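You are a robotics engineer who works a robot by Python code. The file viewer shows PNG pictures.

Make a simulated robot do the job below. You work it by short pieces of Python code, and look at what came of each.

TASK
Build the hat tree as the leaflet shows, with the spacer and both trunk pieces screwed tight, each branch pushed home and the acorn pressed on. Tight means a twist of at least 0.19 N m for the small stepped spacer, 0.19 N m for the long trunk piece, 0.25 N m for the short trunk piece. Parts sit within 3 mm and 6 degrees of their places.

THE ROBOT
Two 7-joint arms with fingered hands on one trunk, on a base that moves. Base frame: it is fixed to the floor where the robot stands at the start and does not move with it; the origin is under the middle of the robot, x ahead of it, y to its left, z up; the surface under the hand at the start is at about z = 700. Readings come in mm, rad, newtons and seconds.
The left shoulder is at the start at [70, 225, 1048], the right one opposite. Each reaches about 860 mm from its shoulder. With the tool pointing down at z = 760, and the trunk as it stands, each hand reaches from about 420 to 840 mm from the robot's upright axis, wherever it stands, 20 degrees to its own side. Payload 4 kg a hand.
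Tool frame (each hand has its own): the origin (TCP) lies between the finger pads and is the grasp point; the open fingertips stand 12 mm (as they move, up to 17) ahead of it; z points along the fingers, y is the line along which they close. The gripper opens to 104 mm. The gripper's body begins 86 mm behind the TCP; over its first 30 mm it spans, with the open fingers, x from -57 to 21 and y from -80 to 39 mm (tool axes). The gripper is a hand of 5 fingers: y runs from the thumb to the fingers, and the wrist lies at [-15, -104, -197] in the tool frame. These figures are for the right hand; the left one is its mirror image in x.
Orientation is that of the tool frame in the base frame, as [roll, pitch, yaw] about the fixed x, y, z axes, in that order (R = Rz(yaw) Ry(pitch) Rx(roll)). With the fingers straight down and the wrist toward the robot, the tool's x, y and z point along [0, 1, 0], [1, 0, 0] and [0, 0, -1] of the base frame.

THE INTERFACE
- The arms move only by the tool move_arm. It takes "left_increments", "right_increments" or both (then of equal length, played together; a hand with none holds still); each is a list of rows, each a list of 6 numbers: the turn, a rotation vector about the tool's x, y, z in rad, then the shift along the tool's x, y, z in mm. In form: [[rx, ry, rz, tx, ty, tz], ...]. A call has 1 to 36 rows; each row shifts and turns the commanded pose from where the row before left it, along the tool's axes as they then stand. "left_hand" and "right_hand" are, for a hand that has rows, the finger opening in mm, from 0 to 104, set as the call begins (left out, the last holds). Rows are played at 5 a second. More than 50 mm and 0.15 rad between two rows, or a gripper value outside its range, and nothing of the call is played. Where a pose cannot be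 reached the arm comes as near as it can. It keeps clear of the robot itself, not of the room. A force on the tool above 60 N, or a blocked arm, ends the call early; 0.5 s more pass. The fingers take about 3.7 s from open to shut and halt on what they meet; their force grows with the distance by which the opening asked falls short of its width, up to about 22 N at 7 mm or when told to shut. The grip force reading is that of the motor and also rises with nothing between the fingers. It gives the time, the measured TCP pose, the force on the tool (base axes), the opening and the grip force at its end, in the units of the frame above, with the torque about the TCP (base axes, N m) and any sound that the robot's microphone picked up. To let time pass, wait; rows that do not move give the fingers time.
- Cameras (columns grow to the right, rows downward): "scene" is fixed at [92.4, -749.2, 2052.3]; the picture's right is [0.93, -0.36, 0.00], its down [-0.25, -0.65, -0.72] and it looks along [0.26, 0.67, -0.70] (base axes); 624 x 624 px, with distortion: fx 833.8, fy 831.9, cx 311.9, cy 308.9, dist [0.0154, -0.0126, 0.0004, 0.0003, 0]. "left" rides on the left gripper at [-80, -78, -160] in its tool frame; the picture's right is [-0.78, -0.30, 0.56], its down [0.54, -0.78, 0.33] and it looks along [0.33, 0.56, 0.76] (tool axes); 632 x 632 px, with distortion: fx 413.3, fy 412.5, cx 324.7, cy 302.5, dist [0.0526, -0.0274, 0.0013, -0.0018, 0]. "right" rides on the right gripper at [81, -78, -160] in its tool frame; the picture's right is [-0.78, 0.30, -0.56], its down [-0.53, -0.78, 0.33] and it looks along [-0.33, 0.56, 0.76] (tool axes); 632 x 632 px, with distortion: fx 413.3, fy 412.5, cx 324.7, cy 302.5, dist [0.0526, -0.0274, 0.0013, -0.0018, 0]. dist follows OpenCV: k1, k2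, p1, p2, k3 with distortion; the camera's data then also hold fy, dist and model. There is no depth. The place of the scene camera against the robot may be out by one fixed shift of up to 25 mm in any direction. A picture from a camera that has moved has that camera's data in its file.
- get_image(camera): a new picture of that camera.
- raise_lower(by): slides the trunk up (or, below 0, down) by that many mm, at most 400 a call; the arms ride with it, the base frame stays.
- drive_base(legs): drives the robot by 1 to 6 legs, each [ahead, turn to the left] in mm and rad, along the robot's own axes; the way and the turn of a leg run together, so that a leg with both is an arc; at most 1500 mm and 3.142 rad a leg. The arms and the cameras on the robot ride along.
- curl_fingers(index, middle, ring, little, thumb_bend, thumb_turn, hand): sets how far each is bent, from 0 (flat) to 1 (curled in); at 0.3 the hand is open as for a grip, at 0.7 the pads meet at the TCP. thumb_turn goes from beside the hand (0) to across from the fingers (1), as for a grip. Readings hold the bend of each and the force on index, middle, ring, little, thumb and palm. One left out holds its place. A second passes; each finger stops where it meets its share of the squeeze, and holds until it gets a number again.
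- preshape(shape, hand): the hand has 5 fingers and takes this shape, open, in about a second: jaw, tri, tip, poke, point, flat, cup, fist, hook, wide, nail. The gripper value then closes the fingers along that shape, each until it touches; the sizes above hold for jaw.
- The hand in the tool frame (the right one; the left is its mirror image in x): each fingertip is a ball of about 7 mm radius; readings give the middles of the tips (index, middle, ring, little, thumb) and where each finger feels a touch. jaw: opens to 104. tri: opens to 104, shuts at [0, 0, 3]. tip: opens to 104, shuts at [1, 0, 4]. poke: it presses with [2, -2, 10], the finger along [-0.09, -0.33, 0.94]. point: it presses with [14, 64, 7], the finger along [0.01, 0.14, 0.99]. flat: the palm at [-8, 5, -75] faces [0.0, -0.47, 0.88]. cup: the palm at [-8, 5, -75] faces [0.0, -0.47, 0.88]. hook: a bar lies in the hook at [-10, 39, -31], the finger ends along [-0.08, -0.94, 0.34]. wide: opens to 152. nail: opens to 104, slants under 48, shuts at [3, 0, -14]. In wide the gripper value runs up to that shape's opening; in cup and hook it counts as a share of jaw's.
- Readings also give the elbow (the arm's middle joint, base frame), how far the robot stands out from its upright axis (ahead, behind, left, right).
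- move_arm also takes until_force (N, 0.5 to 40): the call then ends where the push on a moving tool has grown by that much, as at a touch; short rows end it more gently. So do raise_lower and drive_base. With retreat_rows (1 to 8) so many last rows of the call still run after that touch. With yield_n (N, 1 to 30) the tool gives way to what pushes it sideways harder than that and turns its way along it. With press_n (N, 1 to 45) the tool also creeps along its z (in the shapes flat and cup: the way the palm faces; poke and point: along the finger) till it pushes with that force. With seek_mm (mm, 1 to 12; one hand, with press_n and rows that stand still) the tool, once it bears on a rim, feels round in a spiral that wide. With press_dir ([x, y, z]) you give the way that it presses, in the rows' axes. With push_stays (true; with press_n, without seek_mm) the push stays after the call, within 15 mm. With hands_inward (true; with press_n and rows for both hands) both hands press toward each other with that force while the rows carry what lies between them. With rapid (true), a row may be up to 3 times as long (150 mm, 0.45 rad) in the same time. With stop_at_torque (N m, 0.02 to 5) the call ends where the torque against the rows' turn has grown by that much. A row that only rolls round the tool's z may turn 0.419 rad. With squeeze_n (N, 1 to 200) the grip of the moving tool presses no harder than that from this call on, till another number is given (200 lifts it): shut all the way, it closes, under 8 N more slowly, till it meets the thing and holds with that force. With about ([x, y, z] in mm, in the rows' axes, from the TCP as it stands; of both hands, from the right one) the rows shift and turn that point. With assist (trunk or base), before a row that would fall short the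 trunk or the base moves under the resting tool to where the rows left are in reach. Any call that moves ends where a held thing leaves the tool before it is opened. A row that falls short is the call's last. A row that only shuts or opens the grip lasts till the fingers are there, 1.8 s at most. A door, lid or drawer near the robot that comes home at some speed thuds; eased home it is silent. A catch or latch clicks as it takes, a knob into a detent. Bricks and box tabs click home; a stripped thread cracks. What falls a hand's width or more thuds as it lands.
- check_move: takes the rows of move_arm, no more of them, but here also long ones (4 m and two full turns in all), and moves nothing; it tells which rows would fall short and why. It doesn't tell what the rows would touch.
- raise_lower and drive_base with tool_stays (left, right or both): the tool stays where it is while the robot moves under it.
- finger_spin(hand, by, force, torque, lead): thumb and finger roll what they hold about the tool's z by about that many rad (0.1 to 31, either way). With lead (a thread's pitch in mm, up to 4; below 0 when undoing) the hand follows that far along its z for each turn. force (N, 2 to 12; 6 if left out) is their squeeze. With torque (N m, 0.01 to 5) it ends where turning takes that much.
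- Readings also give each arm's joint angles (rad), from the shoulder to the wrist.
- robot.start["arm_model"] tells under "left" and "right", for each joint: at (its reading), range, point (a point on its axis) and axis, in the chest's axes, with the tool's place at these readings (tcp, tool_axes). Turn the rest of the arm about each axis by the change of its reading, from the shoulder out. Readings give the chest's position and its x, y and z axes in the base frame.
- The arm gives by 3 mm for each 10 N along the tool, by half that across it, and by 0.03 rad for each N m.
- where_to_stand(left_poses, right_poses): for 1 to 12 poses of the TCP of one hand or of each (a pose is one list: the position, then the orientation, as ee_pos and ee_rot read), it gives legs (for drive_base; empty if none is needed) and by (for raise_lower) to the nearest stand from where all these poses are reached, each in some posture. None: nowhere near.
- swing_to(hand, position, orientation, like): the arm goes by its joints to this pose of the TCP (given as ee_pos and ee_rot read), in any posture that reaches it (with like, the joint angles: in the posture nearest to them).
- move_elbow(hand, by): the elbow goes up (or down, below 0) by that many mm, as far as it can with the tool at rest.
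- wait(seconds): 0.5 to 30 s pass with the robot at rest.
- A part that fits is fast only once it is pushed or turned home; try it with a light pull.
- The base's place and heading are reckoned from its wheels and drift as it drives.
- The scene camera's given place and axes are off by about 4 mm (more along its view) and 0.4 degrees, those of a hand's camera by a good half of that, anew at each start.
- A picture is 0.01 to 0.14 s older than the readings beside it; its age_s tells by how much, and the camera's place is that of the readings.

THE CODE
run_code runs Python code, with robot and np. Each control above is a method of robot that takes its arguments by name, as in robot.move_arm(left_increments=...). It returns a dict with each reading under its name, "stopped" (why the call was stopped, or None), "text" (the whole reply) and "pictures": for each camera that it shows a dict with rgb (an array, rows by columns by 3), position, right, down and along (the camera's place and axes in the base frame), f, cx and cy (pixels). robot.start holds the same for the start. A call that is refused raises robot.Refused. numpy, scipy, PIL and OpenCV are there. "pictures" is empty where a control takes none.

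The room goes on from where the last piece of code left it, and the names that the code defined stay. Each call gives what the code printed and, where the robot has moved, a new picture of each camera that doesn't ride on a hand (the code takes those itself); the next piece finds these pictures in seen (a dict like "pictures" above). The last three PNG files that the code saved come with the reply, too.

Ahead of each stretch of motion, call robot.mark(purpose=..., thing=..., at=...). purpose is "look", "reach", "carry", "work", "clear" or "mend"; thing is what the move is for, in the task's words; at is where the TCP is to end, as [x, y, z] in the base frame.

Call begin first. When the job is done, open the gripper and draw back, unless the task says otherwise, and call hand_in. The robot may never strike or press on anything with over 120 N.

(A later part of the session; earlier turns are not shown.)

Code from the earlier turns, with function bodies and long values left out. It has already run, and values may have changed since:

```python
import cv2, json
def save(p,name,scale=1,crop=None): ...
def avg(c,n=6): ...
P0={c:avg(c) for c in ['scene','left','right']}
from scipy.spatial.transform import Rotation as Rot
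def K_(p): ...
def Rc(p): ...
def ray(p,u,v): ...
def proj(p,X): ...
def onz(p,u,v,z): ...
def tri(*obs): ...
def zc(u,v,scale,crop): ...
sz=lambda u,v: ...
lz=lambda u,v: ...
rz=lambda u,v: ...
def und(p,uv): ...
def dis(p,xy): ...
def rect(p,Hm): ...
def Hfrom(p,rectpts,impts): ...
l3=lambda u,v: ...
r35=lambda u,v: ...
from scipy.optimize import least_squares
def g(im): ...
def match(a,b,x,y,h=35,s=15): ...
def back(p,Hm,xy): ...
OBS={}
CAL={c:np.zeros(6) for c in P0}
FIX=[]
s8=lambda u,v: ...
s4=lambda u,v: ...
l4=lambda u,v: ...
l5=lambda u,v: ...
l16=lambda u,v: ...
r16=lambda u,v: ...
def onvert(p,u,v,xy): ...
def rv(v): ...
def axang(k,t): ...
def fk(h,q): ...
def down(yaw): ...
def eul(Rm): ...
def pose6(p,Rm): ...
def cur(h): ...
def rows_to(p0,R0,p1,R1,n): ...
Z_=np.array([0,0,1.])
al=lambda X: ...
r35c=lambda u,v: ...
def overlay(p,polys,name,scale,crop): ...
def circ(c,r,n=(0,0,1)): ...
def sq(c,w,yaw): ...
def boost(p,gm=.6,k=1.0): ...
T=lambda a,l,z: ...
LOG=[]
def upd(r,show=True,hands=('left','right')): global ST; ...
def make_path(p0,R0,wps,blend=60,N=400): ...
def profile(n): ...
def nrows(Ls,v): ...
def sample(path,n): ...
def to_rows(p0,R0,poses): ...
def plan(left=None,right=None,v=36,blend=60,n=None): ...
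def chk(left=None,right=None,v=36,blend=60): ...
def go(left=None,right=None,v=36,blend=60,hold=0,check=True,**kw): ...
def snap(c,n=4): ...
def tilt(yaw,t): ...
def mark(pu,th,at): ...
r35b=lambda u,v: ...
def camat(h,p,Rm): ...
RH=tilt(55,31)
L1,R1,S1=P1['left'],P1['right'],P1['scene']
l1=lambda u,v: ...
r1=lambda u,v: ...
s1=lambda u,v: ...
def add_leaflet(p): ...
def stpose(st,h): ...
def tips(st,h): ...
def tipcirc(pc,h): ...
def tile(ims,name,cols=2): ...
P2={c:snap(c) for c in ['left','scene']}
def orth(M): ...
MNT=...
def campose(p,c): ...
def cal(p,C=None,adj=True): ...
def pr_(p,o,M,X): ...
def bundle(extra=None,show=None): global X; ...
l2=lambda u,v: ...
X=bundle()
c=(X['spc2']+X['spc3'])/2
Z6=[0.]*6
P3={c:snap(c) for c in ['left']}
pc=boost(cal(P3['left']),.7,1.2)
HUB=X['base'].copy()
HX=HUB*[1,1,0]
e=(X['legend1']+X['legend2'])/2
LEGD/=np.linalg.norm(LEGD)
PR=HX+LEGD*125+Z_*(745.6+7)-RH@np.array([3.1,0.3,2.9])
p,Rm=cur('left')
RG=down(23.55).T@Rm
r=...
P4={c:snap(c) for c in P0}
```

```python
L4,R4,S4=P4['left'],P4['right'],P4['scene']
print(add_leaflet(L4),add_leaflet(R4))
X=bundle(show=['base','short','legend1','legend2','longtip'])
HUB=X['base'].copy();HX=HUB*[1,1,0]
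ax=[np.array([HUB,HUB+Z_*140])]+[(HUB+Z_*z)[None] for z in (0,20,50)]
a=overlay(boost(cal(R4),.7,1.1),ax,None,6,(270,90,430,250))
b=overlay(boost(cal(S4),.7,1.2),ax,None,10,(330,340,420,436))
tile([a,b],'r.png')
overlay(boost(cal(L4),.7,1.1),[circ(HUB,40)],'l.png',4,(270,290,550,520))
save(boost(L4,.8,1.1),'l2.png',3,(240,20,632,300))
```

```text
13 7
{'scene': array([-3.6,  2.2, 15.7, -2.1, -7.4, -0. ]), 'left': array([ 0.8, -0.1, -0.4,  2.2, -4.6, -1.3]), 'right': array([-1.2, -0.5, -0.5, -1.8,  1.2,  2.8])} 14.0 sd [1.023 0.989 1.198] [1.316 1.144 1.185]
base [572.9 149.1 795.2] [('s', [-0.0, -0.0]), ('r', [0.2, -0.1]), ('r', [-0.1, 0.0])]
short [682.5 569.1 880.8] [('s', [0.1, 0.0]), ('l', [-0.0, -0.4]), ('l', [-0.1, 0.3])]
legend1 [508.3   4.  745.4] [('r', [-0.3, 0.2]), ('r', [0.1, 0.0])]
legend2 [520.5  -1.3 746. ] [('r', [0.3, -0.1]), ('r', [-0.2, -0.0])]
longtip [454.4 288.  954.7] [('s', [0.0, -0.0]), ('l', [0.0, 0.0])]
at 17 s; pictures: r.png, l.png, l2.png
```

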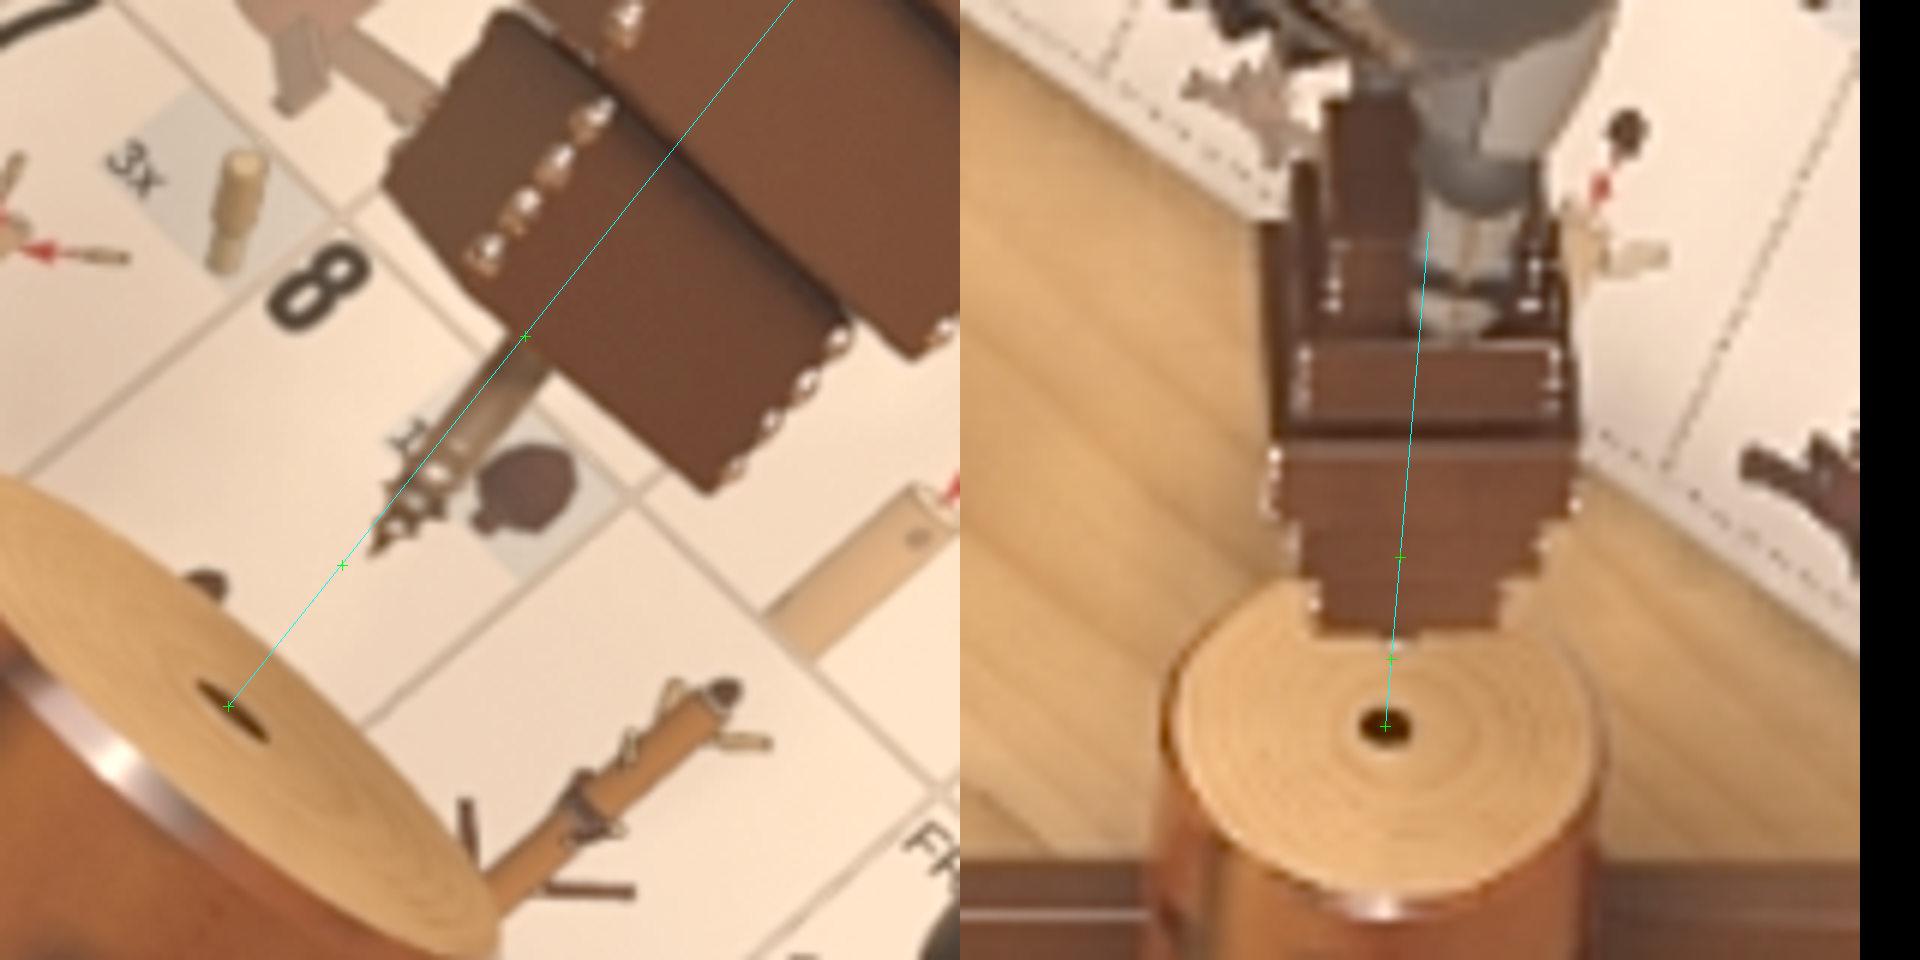

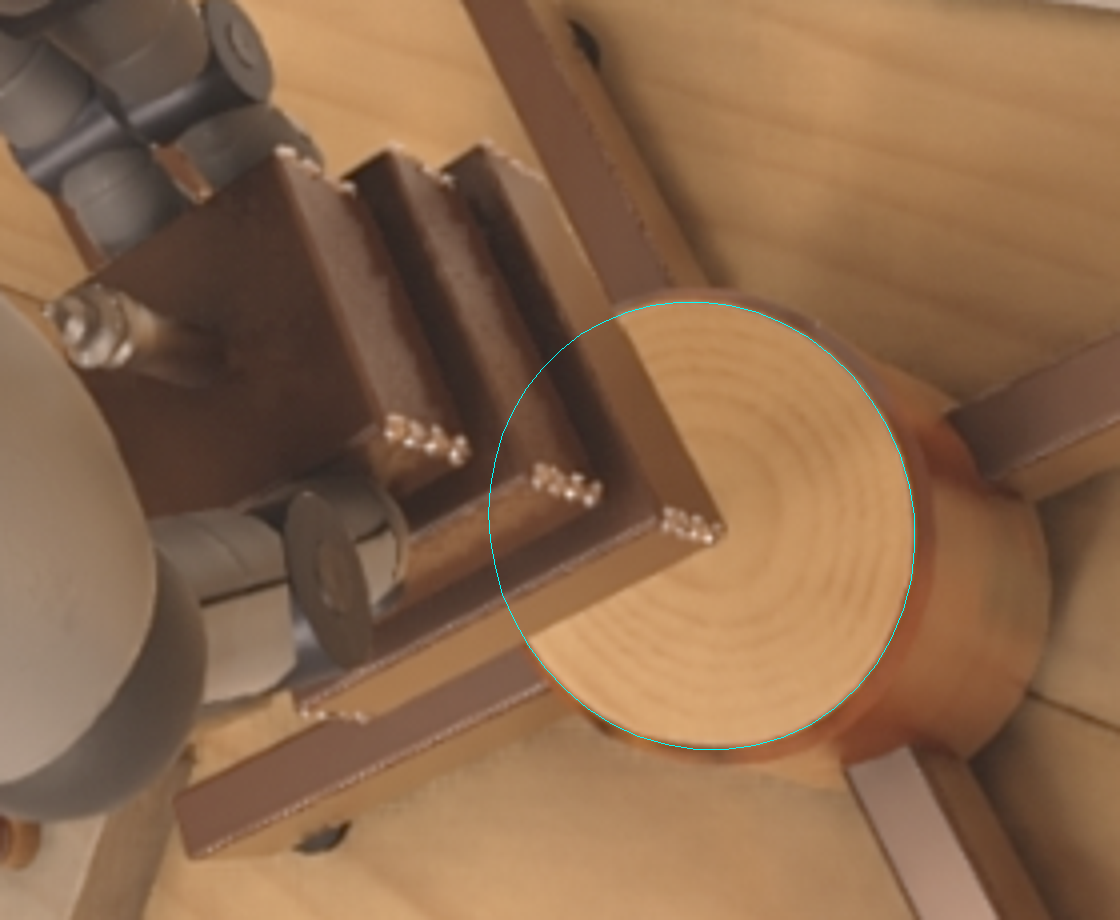

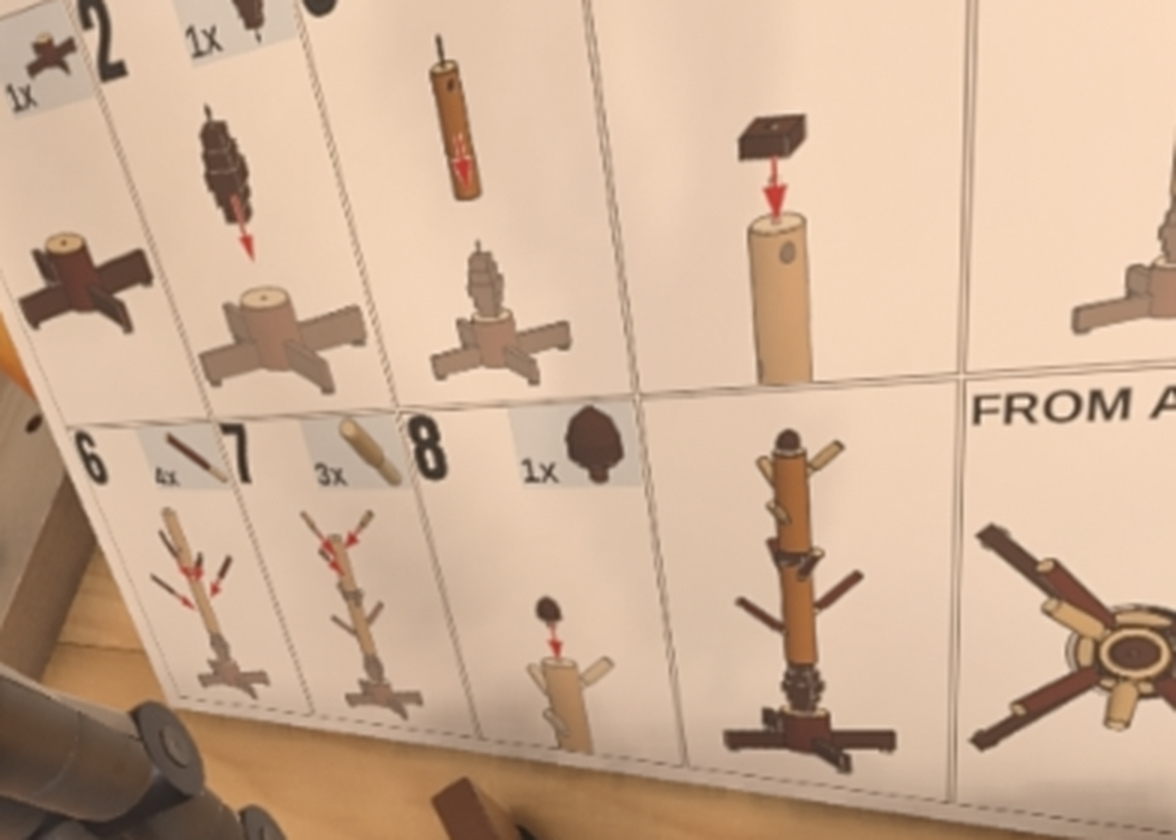

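```python
l_=lambda u,v:(L4,)+zc(u,v,4,(270,290)); r_=lambda u,v:(R4,)+zc(u,v,6,(270,90)); s_=lambda u,v:(S4,)+zc(u,v,10,(330,340))
OBS['base']+=[r_(233,712),(L4,*proj(cal(L4),HUB))]
X=bundle(show=['base']);HUB=X['base'].copy();HX=HUB*[1,1,0]
pts=[((-1,-1,0,5),l_(384,418)),((-1,1,0,5),l_(277,148)),((-1,-1,1,4),l_(532,472)),((-1,1,1,4),l_(391,146)),((-1,-1,2,3),l_(661,516)),((-1,1,2,3),l_(486,143)),((1,-1,2,3),l_(297,708)),((-1,-1,2,2),l_(725,535)),('top',l_(47,303)),('bot',r_(368,556)),((-1,-1,0,0),r_(709,496)),((1,1,0,0),r_(380,185)),((1,-1,0,0),r_(463,290)),((-1,-1,1,1),r_(912,362)),((1,-1,0,0),s_(350,636)),((-1,-1,0,0),s_(542,634)),((1,-1,2,3),s_(313,447)),((-1,-1,2,3),s_(620,446))]
def mp(k,x):
    if k=='top': return np.array([0,0,5*x[9]+x[10]])
    if k=='bot': return np.array([0,0,-x[11]])
    return np.array([k[1]*x[6+k[2]]/2,k[0]*x[6+k[2]]/2,k[3]*x[9]])
def f(x):
    Rm=rv(x[3:6])@rv([0,0,np.radians(68.6)])
    return np.concatenate([(proj(cal(p),x[:3]+Rm@mp(k,x))-(u,v))*(2 if p['cam']=='scene' else 1) for k,(p,u,v) in pts])
s=least_squares(f,np.r_[HUB+Z_*52,0,0,0,36,46,56,22,28,28],x_scale='jac');x=s.x;print(x,s.fun.round(1))
Rm=rv(x[3:6]);print('tip',x[:3]+Rm@mp('bot',x)-HUB,'grip',x[:3]+Rm@[0,0,100]-HUB,cur('left')[0]-HUB)
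```

```text
{'scene': array([-3.3,  2.3, 15.7, -2.1, -7.2,  0.2]), 'left': array([ 0.9, -0.1, -0.3,  2.2, -4.6, -1. ]), 'right': array([-1.4, -0.8, -0.5, -1.3,  0.9,  2.9])} 15.0 sd [0.911 0.973 1.175] [1.279 1.096 1.171]
base [573.1 149.  795.2] [('s', [0.0, -0.0]), ('r', [0.3, -0.0]), ('r', [0.0, 0.2]), ('r', [-0.3, -0.3]), ('l', [0.1, -0.0])]
[573.109 147.708 846.037  -0.013  -0.008   0.004  35.017  45.153  55.233
  21.407  28.409  28.037] [ 0.2  0.5  0.6  0.7 -0.1 -0.1 -0.6  0.1  0.2  0.4 -1.2 -0.1 -0.3  0.
 -0.3  0.8  0.3 -0.8  0.4  0.3  0.2  0.1 -0.9  0.4 -0.2 -0.5 -0.2  0.8
  0.9 -0.7  0.5 -0.6  0.2 -0.6  0.9 -1. ]
tip [ 0.247 -1.691 22.826] grip [ -0.727  -0.052 150.849] [  0.024  -0.14  154.323]
at 17 s; pictures: none, as the robot has not moved
```

```python
mark('work','base',PR)
pr,Rr=cur('right')
r=upd(robot.move_arm(right_increments=to_rows(pr,Rr,[(PR+Z_*2,RH)])+[Z6]*6,press_n=10,press_dir=[float(v) for v in RH.T@[0,0,-1]],push_stays=True),hands=['right'])
p,Rm=cur('left');RS=rv([0.012,0.007,0])@Rm
mark('carry','small stepped spacer',HX+Z_*905)
r=go(left=[(HX+[0.6,0,932],RS),(HX+[0.6,0,897],RS)],v=4,blend=3,until_force=4)
P5={c:snap(c) for c in ['right']}
overlay(boost(cal(P5['right']),.7,1.1),ax,'r.png',4,(240,20,500,280))
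```

```text
t 18.6 stopped: None {'left_mean force': [-0.13, -0.27, -4.41], 'left_touch': [[-9.4, 17.3, 3.9], [7.8, 17.3, 4.2], None, None, [-0.2, -19.1, 2.6]], 'right_mean force': [-0.96, -1.62, 9.36], 'right_still pressing with': 10, 'right_touch': [[2.9, 3.5, 10.0], None, None, None, None], "right joints allow a turn about the tool's z of": [0.349, -1.571]}
  right [528.3  30.5 752.9] z [ 0.292  0.43  -0.854] yaw 54.9 F [-0.5, -1.5, 9.2] T [0.07, -0.01, -0.03] op 0.2 ff [9.1, 0.0, 0.0, 0.0, 0.1, 0.1]
17 rows: every row is in reach
t 21.8 stopped: stopped in row 13 (left hand): the force on the tool changed by as much as was asked; the commanded pose now lies on the row's line, as far along as the tool got {'left_touch': [[-9.1, 16.6, 4.4], [8.2, 17.1, 2.9], None, None, [-0.6, -19.1, 2.9]], 'right_still pressing with': 10, 'right_touch': [[2.9, 1.1, 8.9], None, None, None, None], "left joints allow a turn about the tool's z of": [4.538, -1.222], 'stopped in row 13 (left hand)': "the force on the tool changed by as much as was asked; the commanded pose now lies on the row's line, as far along as the tool got"}
  left [575.5 150.9 913.4] z [-0.003  0.011 -1.   ] yaw 68.5 F [3.7, -0.2, -3.5] T [-0.1, 0.03, -0.04] op 27.4 ff [11.2, 10.3, 0.0, 0.0, 20.8, 0.0]
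at 22 s; pictures: scene, r.png
```

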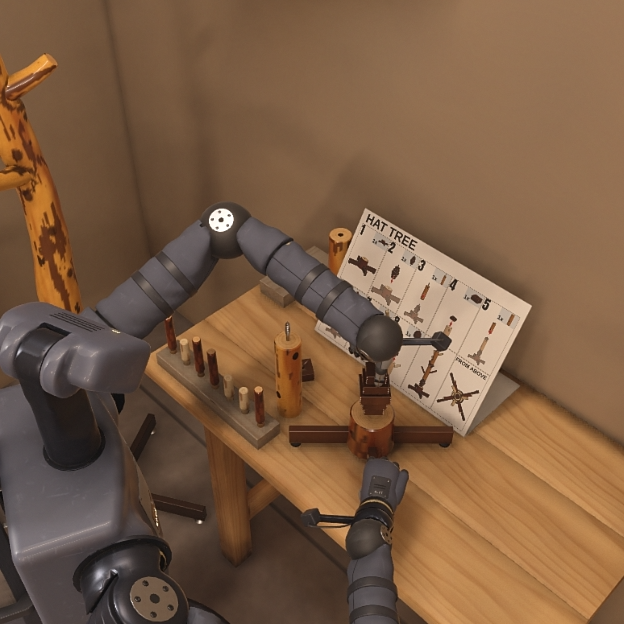

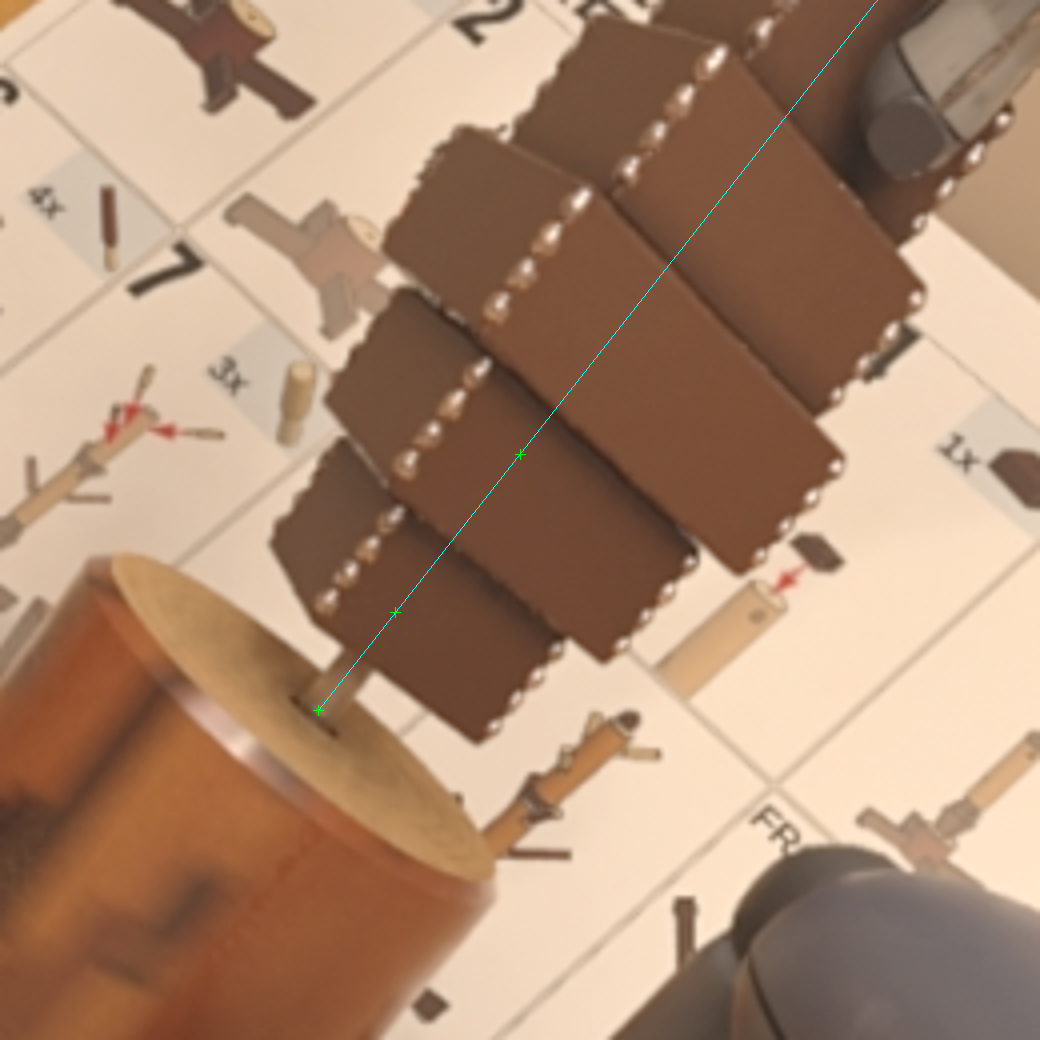

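```python
P5.update({c:snap(c) for c in ['left','scene']})
overlay(boost(cal(P5['left']),.7,1.1),[circ(HUB,40)],'l.png',4,(290,290,570,540))
def shift(a,b,box):
    x0,y0,x1,y1=box;A=cv2.cvtColor(a['rgb'][y0:y1,x0:x1],cv2.COLOR_RGB2GRAY).astype('f4');B=cv2.cvtColor(b['rgb'][y0:y1,x0:x1],cv2.COLOR_RGB2GRAY).astype('f4')
    cc,w=cv2.findTransformECC(A,B,np.eye(2,3,dtype='f4'),cv2.MOTION_TRANSLATION,(3,100,1e-6),None,3);return w[:,2],round(cc,3)
print(shift(S1,P5['scene'],(283,420,310,452)),shift(S1,P5['scene'],(425,428,460,452)))
for l in LOG[-5:]:
    p,Rm=stpose(l,'left');q=fk('left',l['left_joint angles'])
    print(p,q[0]+l['chest position'],Rm[:,2],q[1][:,2],l['left_joint angles'],l['chest position'],l['robot x, y, heading'])
```

```text
(array([ 0.114, -0.066], dtype=float32), 0.991) (array([-0.134,  0.102], dtype=float32), 0.986)
[653.  658.3 842. ] [653.663 658.266 841.797] [ 0.008 -0.001 -1.   ] [ 0.008 -0.002 -1.   ] [1.29, 0.878, -0.67, 0.525, 0.944, -1.08, -0.089] [0.4, 0.4, 1047.6] [2.3, 1.6, 0.002]
[652.6 658.1 888.7] [652.04  658.238 889.499] [ 0.006 -0.002 -1.   ] [ 0.004 -0.    -1.   ] [1.389, 0.878, -0.679, 0.527, 0.902, -1.168, -0.089] [0.2, 1.1, 1048.8] [2.3, 1.6, 0.002]
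[573.1 148.9 949.5] [574.05  149.313 950.497] [-0.001  0.002 -1.   ] [ 0.003  0.004 -1.   ] [1.864, 0.377, -1.681, 1.518, 1.333, -2.011, 2.208] [0.2, 0.7, 1048.5] [2.3, 1.6, 0.002]
[573.9 148.1 949.6] [572.769 147.316 948.859] [ 0.002  0.003 -1.   ] [ 0.001  0.004 -1.   ] [1.862, 0.377, -1.681, 1.52, 1.333, -2.011, 2.208] [-0.5, -1.0, 1048.0] [2.3, 1.6, 0.002]
[575.5 150.9 913.4] [574.674 149.125 914.191] [-0.003  0.011 -1.   ] [-0.001  0.013 -1.   ] [2.023, 0.319, -2.019, 1.539, 1.527, -1.751, 2.278] [-0.3, -1.1, 1048.5] [2.3, 1.6, 0.002]
at 22 s; pictures: l.png
```

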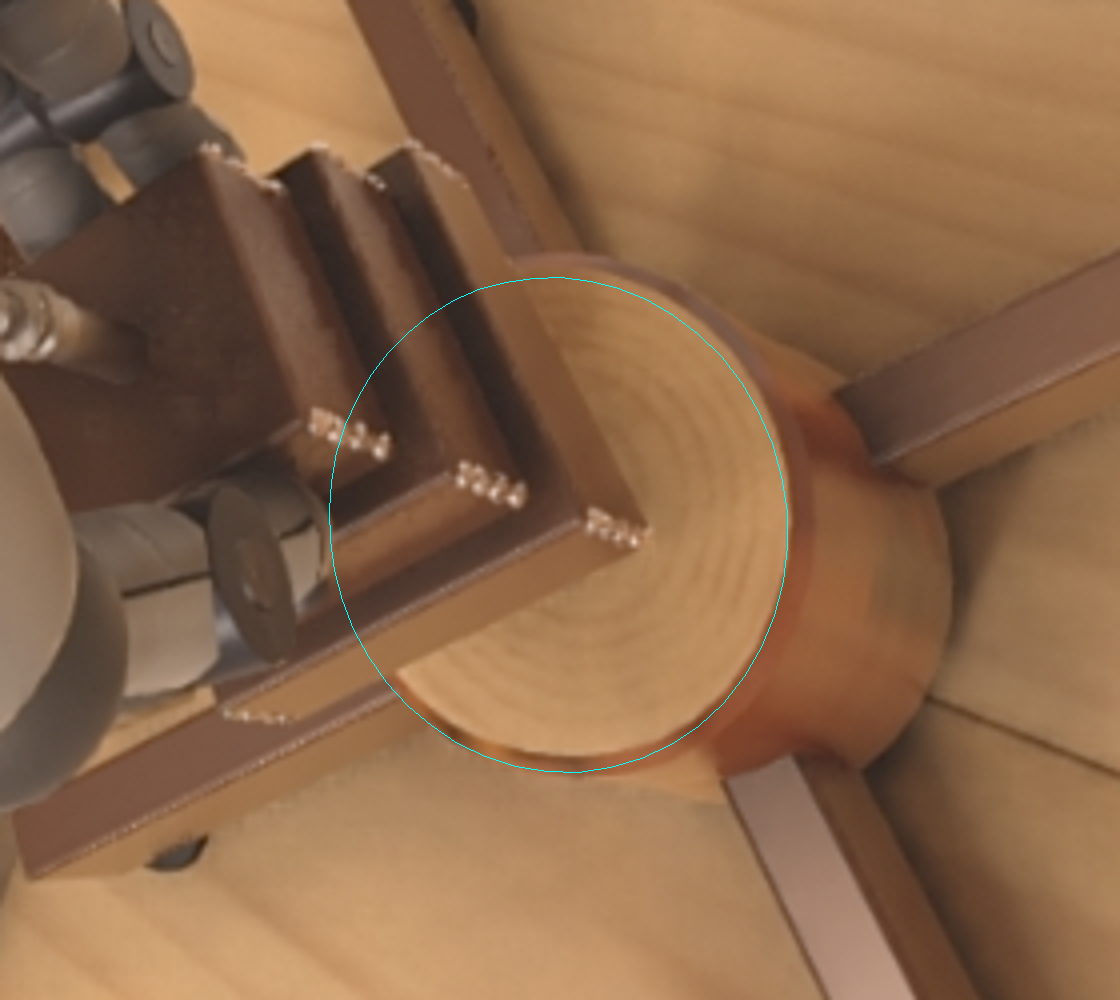

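```python
mark('work','small stepped spacer',HX+Z_*899)
p,Rm=cur('left')
r=upd(robot.move_arm(left_increments=to_rows(p,Rm,[(p+[0.6,0,-1],Rm)])+[Z6]*5,press_n=5))
```

```text
t 23.4 stopped: None {'left_mean force': [3.23, -0.1, 1.59], 'left_touch': [[-9.2, 17.8, 3.8], [7.1, 17.2, 4.4], None, None, [-1.1, -19.3, 3.1]], 'right_mean force': [0.17, -0.59, 10.13], 'right_still pressing with': 10, 'right_touch': [[4.6, 2.1, 9.7], None, None, None, None], "left joints allow a turn about the tool's z of": [4.538, -1.222]}
  left [575.5 150.8 913.1] z [-0.    0.01 -1.  ] yaw 68.6 F [4.3, -0.4, 1.0] T [-0.08, 0.02, 0.01] op 27.7 ff [11.6, 10.6, 0.0, 0.0, 21.0, 0.0]
  right [528.6  30.8 753. ] z [ 0.295  0.429 -0.854] yaw 54.8 F [-0.1, -0.2, 9.9] T [0.11, -0.03, 0.02] op 0.2 ff [10.3, 0.1, 0.1, 0.1, 0.0, 0.0]
at 23 s; pictures: scene
```

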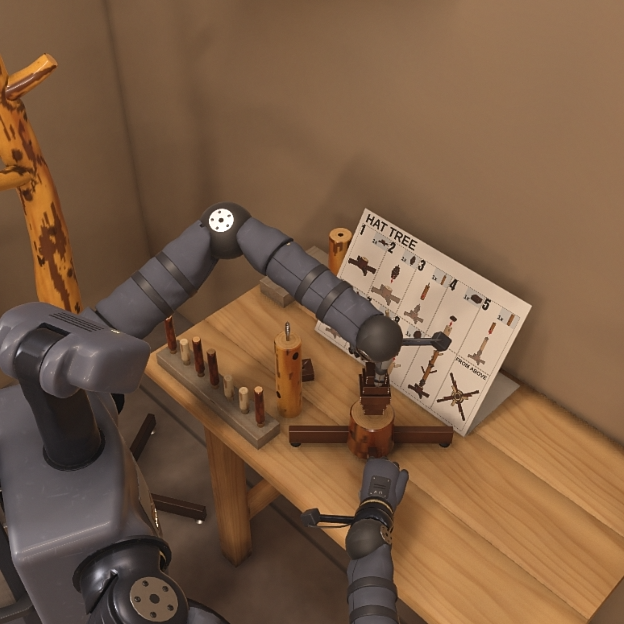

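```python
def turn_rows(h,deg,step=12,shift=(0,0,0),off=(0,0,0),ease=True):
    p,Rm=cur(h);c=p+Rm@np.array(off,float)
    n=nrows(abs(deg),step) if ease else int(np.ceil(abs(deg)/step));fr=profile(n) if ease else np.arange(1,n+1)/n
    ps=[]
    for t in fr:
        Q=rv([0,0,-np.radians(deg*t)]);ps.append((c+Q@(p-c)+np.array(shift)*min(1,3*t),Q@Rm))
    return to_rows(p,Rm,ps)
r=upd(robot.move_arm(left_increments=turn_rows('left',90,10,(0.8,0,0),(0,-1,0)),press_n=4,stop_at_torque=0.25),hands=['left'])
P6={c:snap(c) for c in ['right']}
overlay(boost(cal(P6['right']),.7,1.1),ax,'r.png',4,(240,20,500,280))
```

```text
t 26.4 stopped: None {'left_touch': [[-9.0, 16.4, 4.8], [8.0, 15.3, 3.4], None, None, [-0.9, -18.6, 3.0]], 'right_still pressing with': 10, 'right_touch': [[3.5, -0.7, 8.2], None, None, None, None], "left joints allow a turn about the tool's z of": [2.967, -2.793]}
  left [574.2 148.4 911.7] z [ 0.004  0.015 -1.   ] yaw -21.2 F [-3.3, -1.3, -0.5] T [0.02, 0.06, 0.09] op 27.6 ff [10.1, 9.4, 0.0, 0.1, 22.2, 0.1]
at 26 s; pictures: scene, r.png
```

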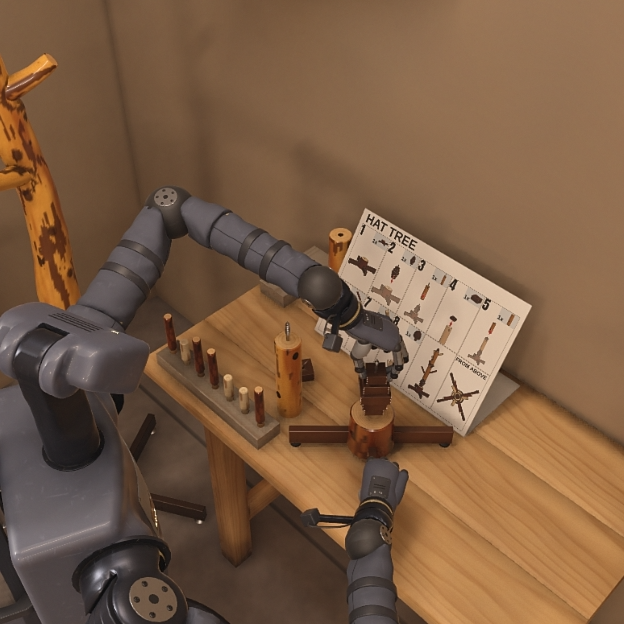

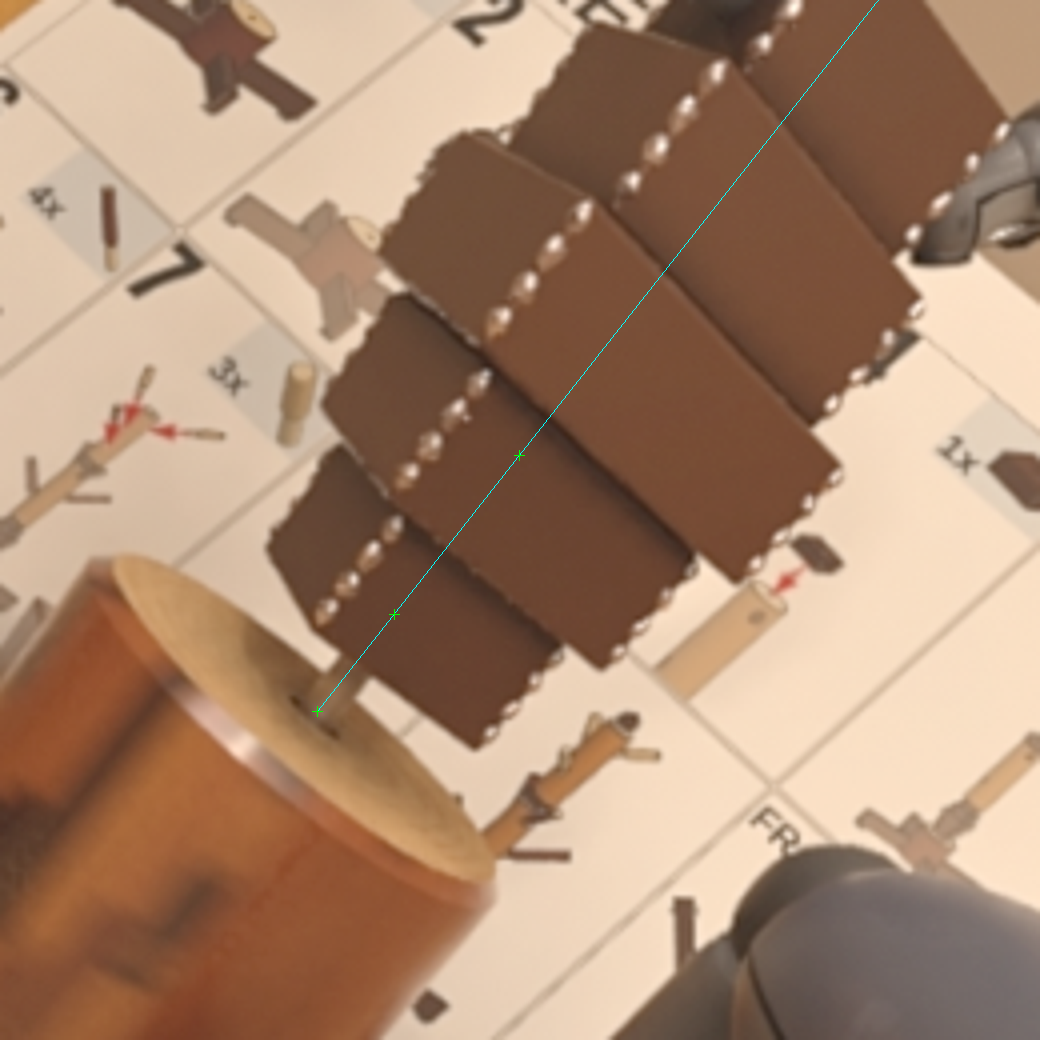

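```python
def yaw(h): Rm=cur(h)[1];return np.degrees(np.arctan2(Rm[1,1],Rm[0,1]))
rows=turn_rows('left',138.8,12,(0,0,0),(-0.5,-1.3,0))
print(robot.check_move(left_increments=rows)['text'].split('\n')[0])
r=upd(robot.move_arm(left_increments=rows+[Z6]*2,press_n=4,stop_at_torque=0.25),hands=['left'])
print(r['left_joint angles'],r['left_elbow'])
P7={c:snap(c) for c in ['right','left']}
overlay(boost(cal(P7['right']),.7,1.1),ax,'r.png',3,(240,20,500,280))
overlay(boost(cal(P7['left']),.7,1.1),[circ(HUB,40)],'l.png',1.5,(0,0,632,632))
```

```text
every row is in reach
t 30.3 stopped: None {'left_mean force': [-4.29, 5.72, -0.16], 'left_touch': [[-9.9, 17.1, 4.4], [7.7, 16.9, 3.7], None, None, [-1.5, -19.3, 3.7]], 'right_mean force': [1.13, 0.02, 9.55], 'right_still pressing with': 10, 'right_touch': [[2.1, -1.9, 6.9], None, None, None, None], "left joints allow a turn about the tool's z of": [0.698, -5.236]}
  left [571.1 151.1 910. ] z [ 0.01  -0.013 -1.   ] yaw -160.2 F [-3.8, 5.4, 0.2] T [0.04, 0.01, 0.05] op 27.6 ff [10.9, 11.6, 0.0, 0.1, 20.5, 0.1]
[1.7, 0.283, -1.656, 0.757, 2.211, -2.032, -2.189] [391.5, 296.0, 1089.5]
at 30 s; pictures: scene, r.png, l.png
```

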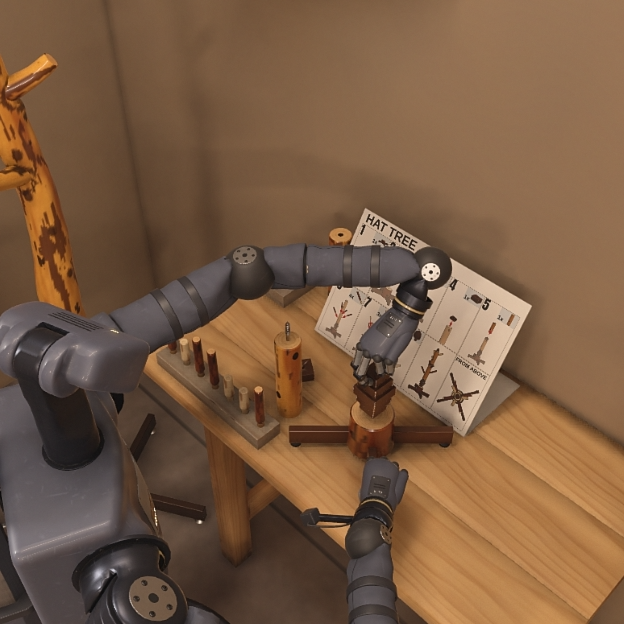

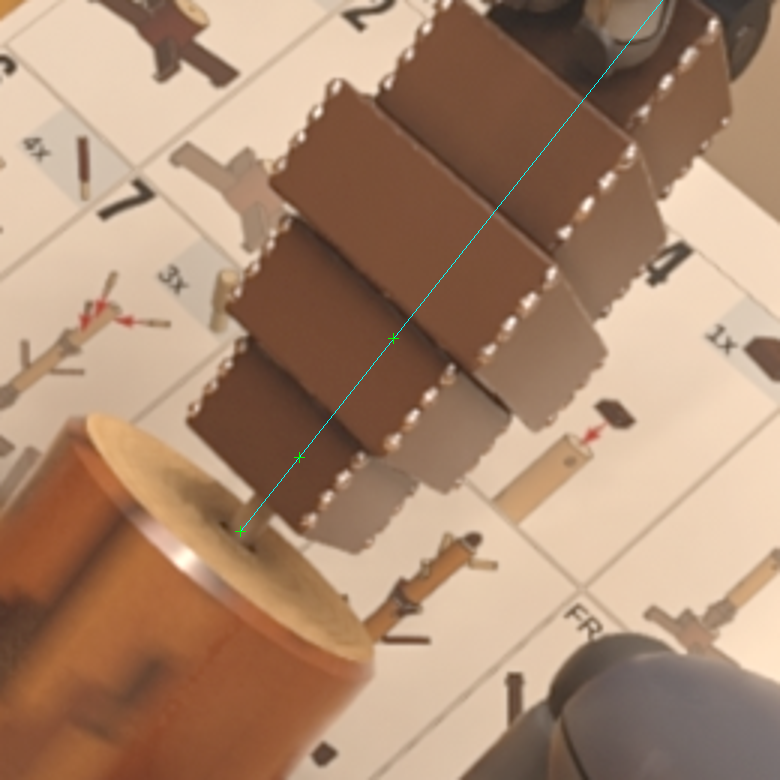

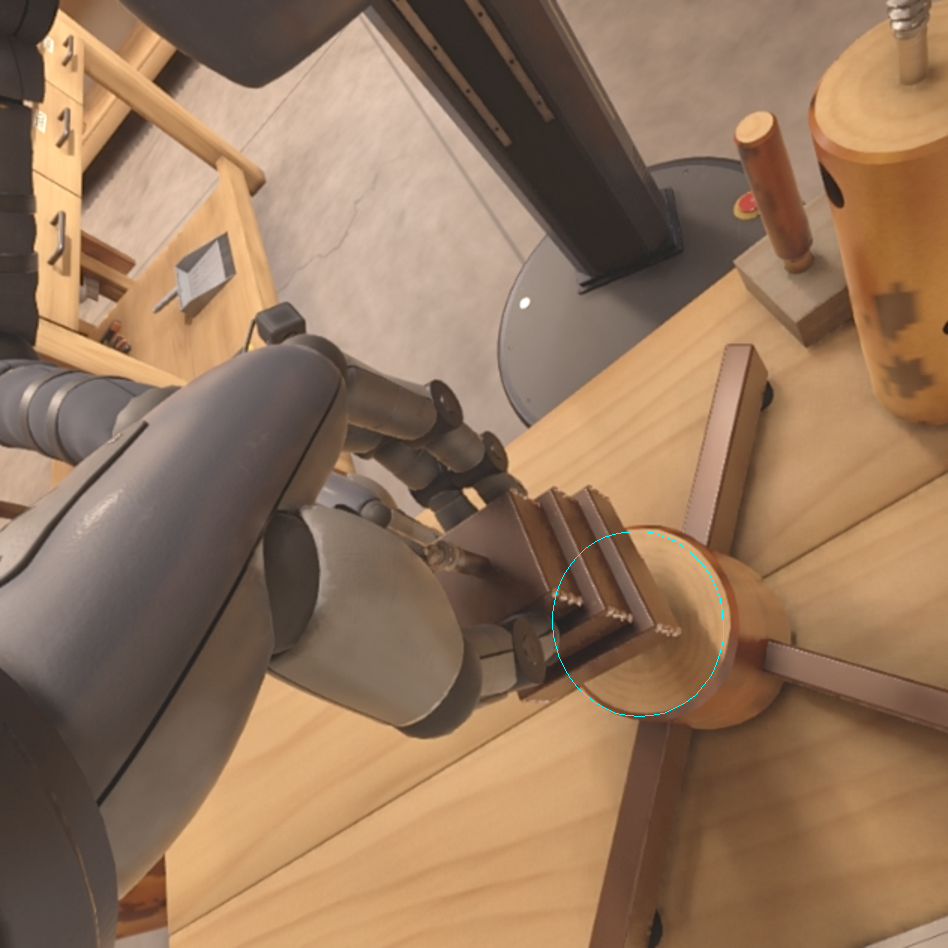

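```python
AX=np.array([573.5,150.2,0])
def regrip(h,yaw1,z,op,yoff=1.2,lift=3,nclose=1,back_step=22):
    r=upd(robot.move_arm(**{h+'_increments':[Z6],h+'_hand':op}),False)
    assert not r['stopped'],r['stopped']
    if r[h+'_opening']<op-6: raise RuntimeError('not open %s'%r[h+'_opening'])
    p,Rm=cur(h);y0=yaw(h);d=(yaw1-y0)%360;n=nrows(d,back_step);E=Rot.from_matrix(down(y0).T@Rm).as_rotvec();ps=[]
    for i,t in enumerate(profile(n)):
        Q=down(y0+d*t);ps.append((AX+Z_*(z+(lift if i<n-1 else 0))+Q[:,1]*yoff*(i==n-1),Q))
    rows=to_rows(p,Rm,ps)
    for rw in rows[1:-1]: rw[0]=rw[1]=rw[3]=rw[4]=rw[5]=0.
    t=robot.check_move(**{h+'_increments':rows})['text']
    if 'every row' not in t: raise RuntimeError(t)
    r=upd(robot.move_arm(**{h+'_increments':rows}),hands=[h]);assert not r['stopped']
def close(h,pos=None,Rm=None,**kw):
    rows=[Z6]
    if pos is not None: rows=to_rows(*cur(h),[(pos,Rm)])+rows
    return upd(robot.move_arm(**{h+'_increments':rows,h+'_hand':0},**kw),hands=[h])
mark('work','small stepped spacer',AX+Z_*899)
regrip('left',109.8,910,64)
r=close('left',AX+Z_*910+down(109.8)[:,1]*1.2,down(109.8))
P8={c:snap(c) for c in ['left']}
overlay(boost(cal(P8['left']),.7,1.1),[circ(HUB,40)],'l.png',1.5,(0,0,632,632))
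```

```text
t 37.3 stopped: None {'right_still pressing with': 10, 'right_touch': [[1.0, -0.1, 7.1], None, None, None, None], "left joints allow a turn about the tool's z of": [5.236, -0.524]}
  left [575.6 147.  908.8] z [ 0.007  0.003 -1.   ] yaw 109.7 F [0.2, 0.4, 0.0] T [-0.01, 0.02, 0.01] op 64.5 ff [0.1, 0.0, 0.0, 0.1, 0.0, 0.0]
t 38.2 stopped: None {'right_still pressing with': 10, 'right_touch': [[1.9, 1.2, 7.8], None, None, None, None], "left joints allow a turn about the tool's z of": [5.236, -0.524]}
  left [572.3 150.7 910.1] z [-0.005 -0.003 -1.   ] yaw 109.7 F [0.8, -0.5, -1.0] T [0.02, 0.03, -0.01] op 44.3 ff [0.0, 0.0, 0.1, 0.0, 0.0, 0.0]
at 38 s; pictures: scene, l.png
```

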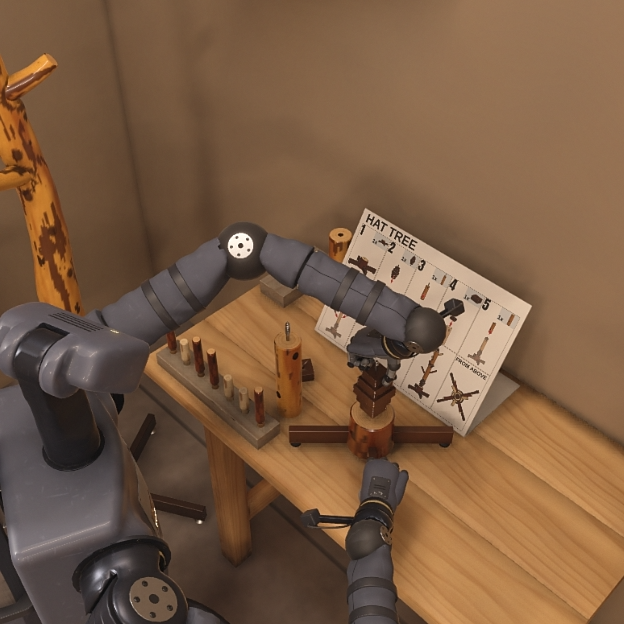

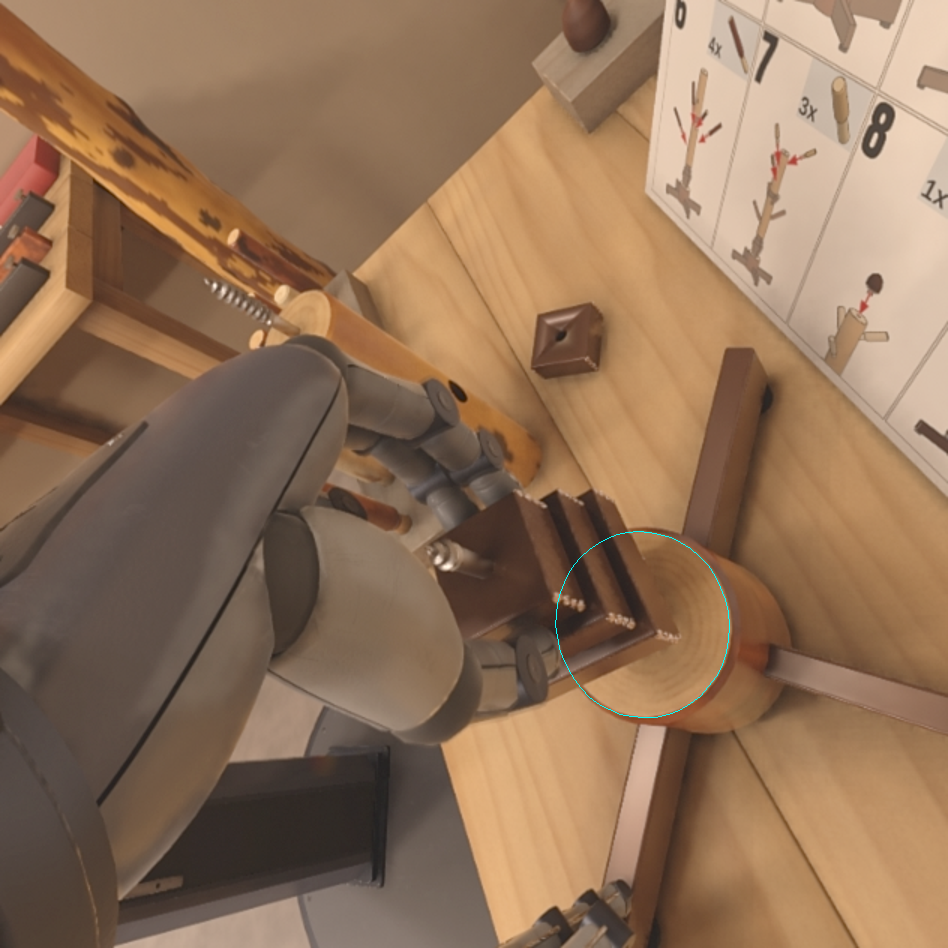

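```python
def stroke(h,deg,step=14,off=(0,-1.2,0),press=3,tq=0.25,hold=0):
    n=nrows(abs(deg),step);d=np.diff(np.r_[0,profile(n)])*np.radians(deg);o=np.array(off,float)
    rows=[[0.,0.,float(a)]+[float(v) for v in o-rv([0,0,a])@o] for a in d]
    t=robot.check_move(**{h+'_increments':rows})['text']
    if 'every row' not in t: raise RuntimeError(t)
    kw={'press_n':press} if press else {}
    return upd(robot.move_arm(**{h+'_increments':rows+[Z6]*hold},stop_at_torque=tq,**kw),hands=[h])
r=stroke('left',270)
print(r['right_ee_pos'],r['right_fingertips'][0],r['right_wrist_force'])
P9={c:snap(c) for c in ['right']}
overlay(boost(cal(P9['right']),.7,1.1),ax,'r.png',2,(150,20,560,520))
```

```text
t 43.5 stopped: None {'left_touch': [[-9.5, 16.6, 4.4], [7.8, 16.3, 4.1], None, None, [0.5, -20.1, 3.6]], 'right_still pressing with': 10, 'right_touch': [[1.2, 0.8, 6.4], None, None, None, None], "left joints allow a turn about the tool's z of": [0.524, -5.236]}
  left [571.2 150.7 905.4] z [-0.006 -0.01  -1.   ] yaw -160.1 F [-5.1, -0.9, 3.0] T [0.01, 0.05, 0.03] op 27.8 ff [12.2, 11.8, 0.1, 0.0, 19.8, 0.0]
[529.7, 30.8, 752.6] [2.4, 3.6, 4.1] [-0.9, -2.4, 9.6]
at 44 s; pictures: scene, r.png
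```

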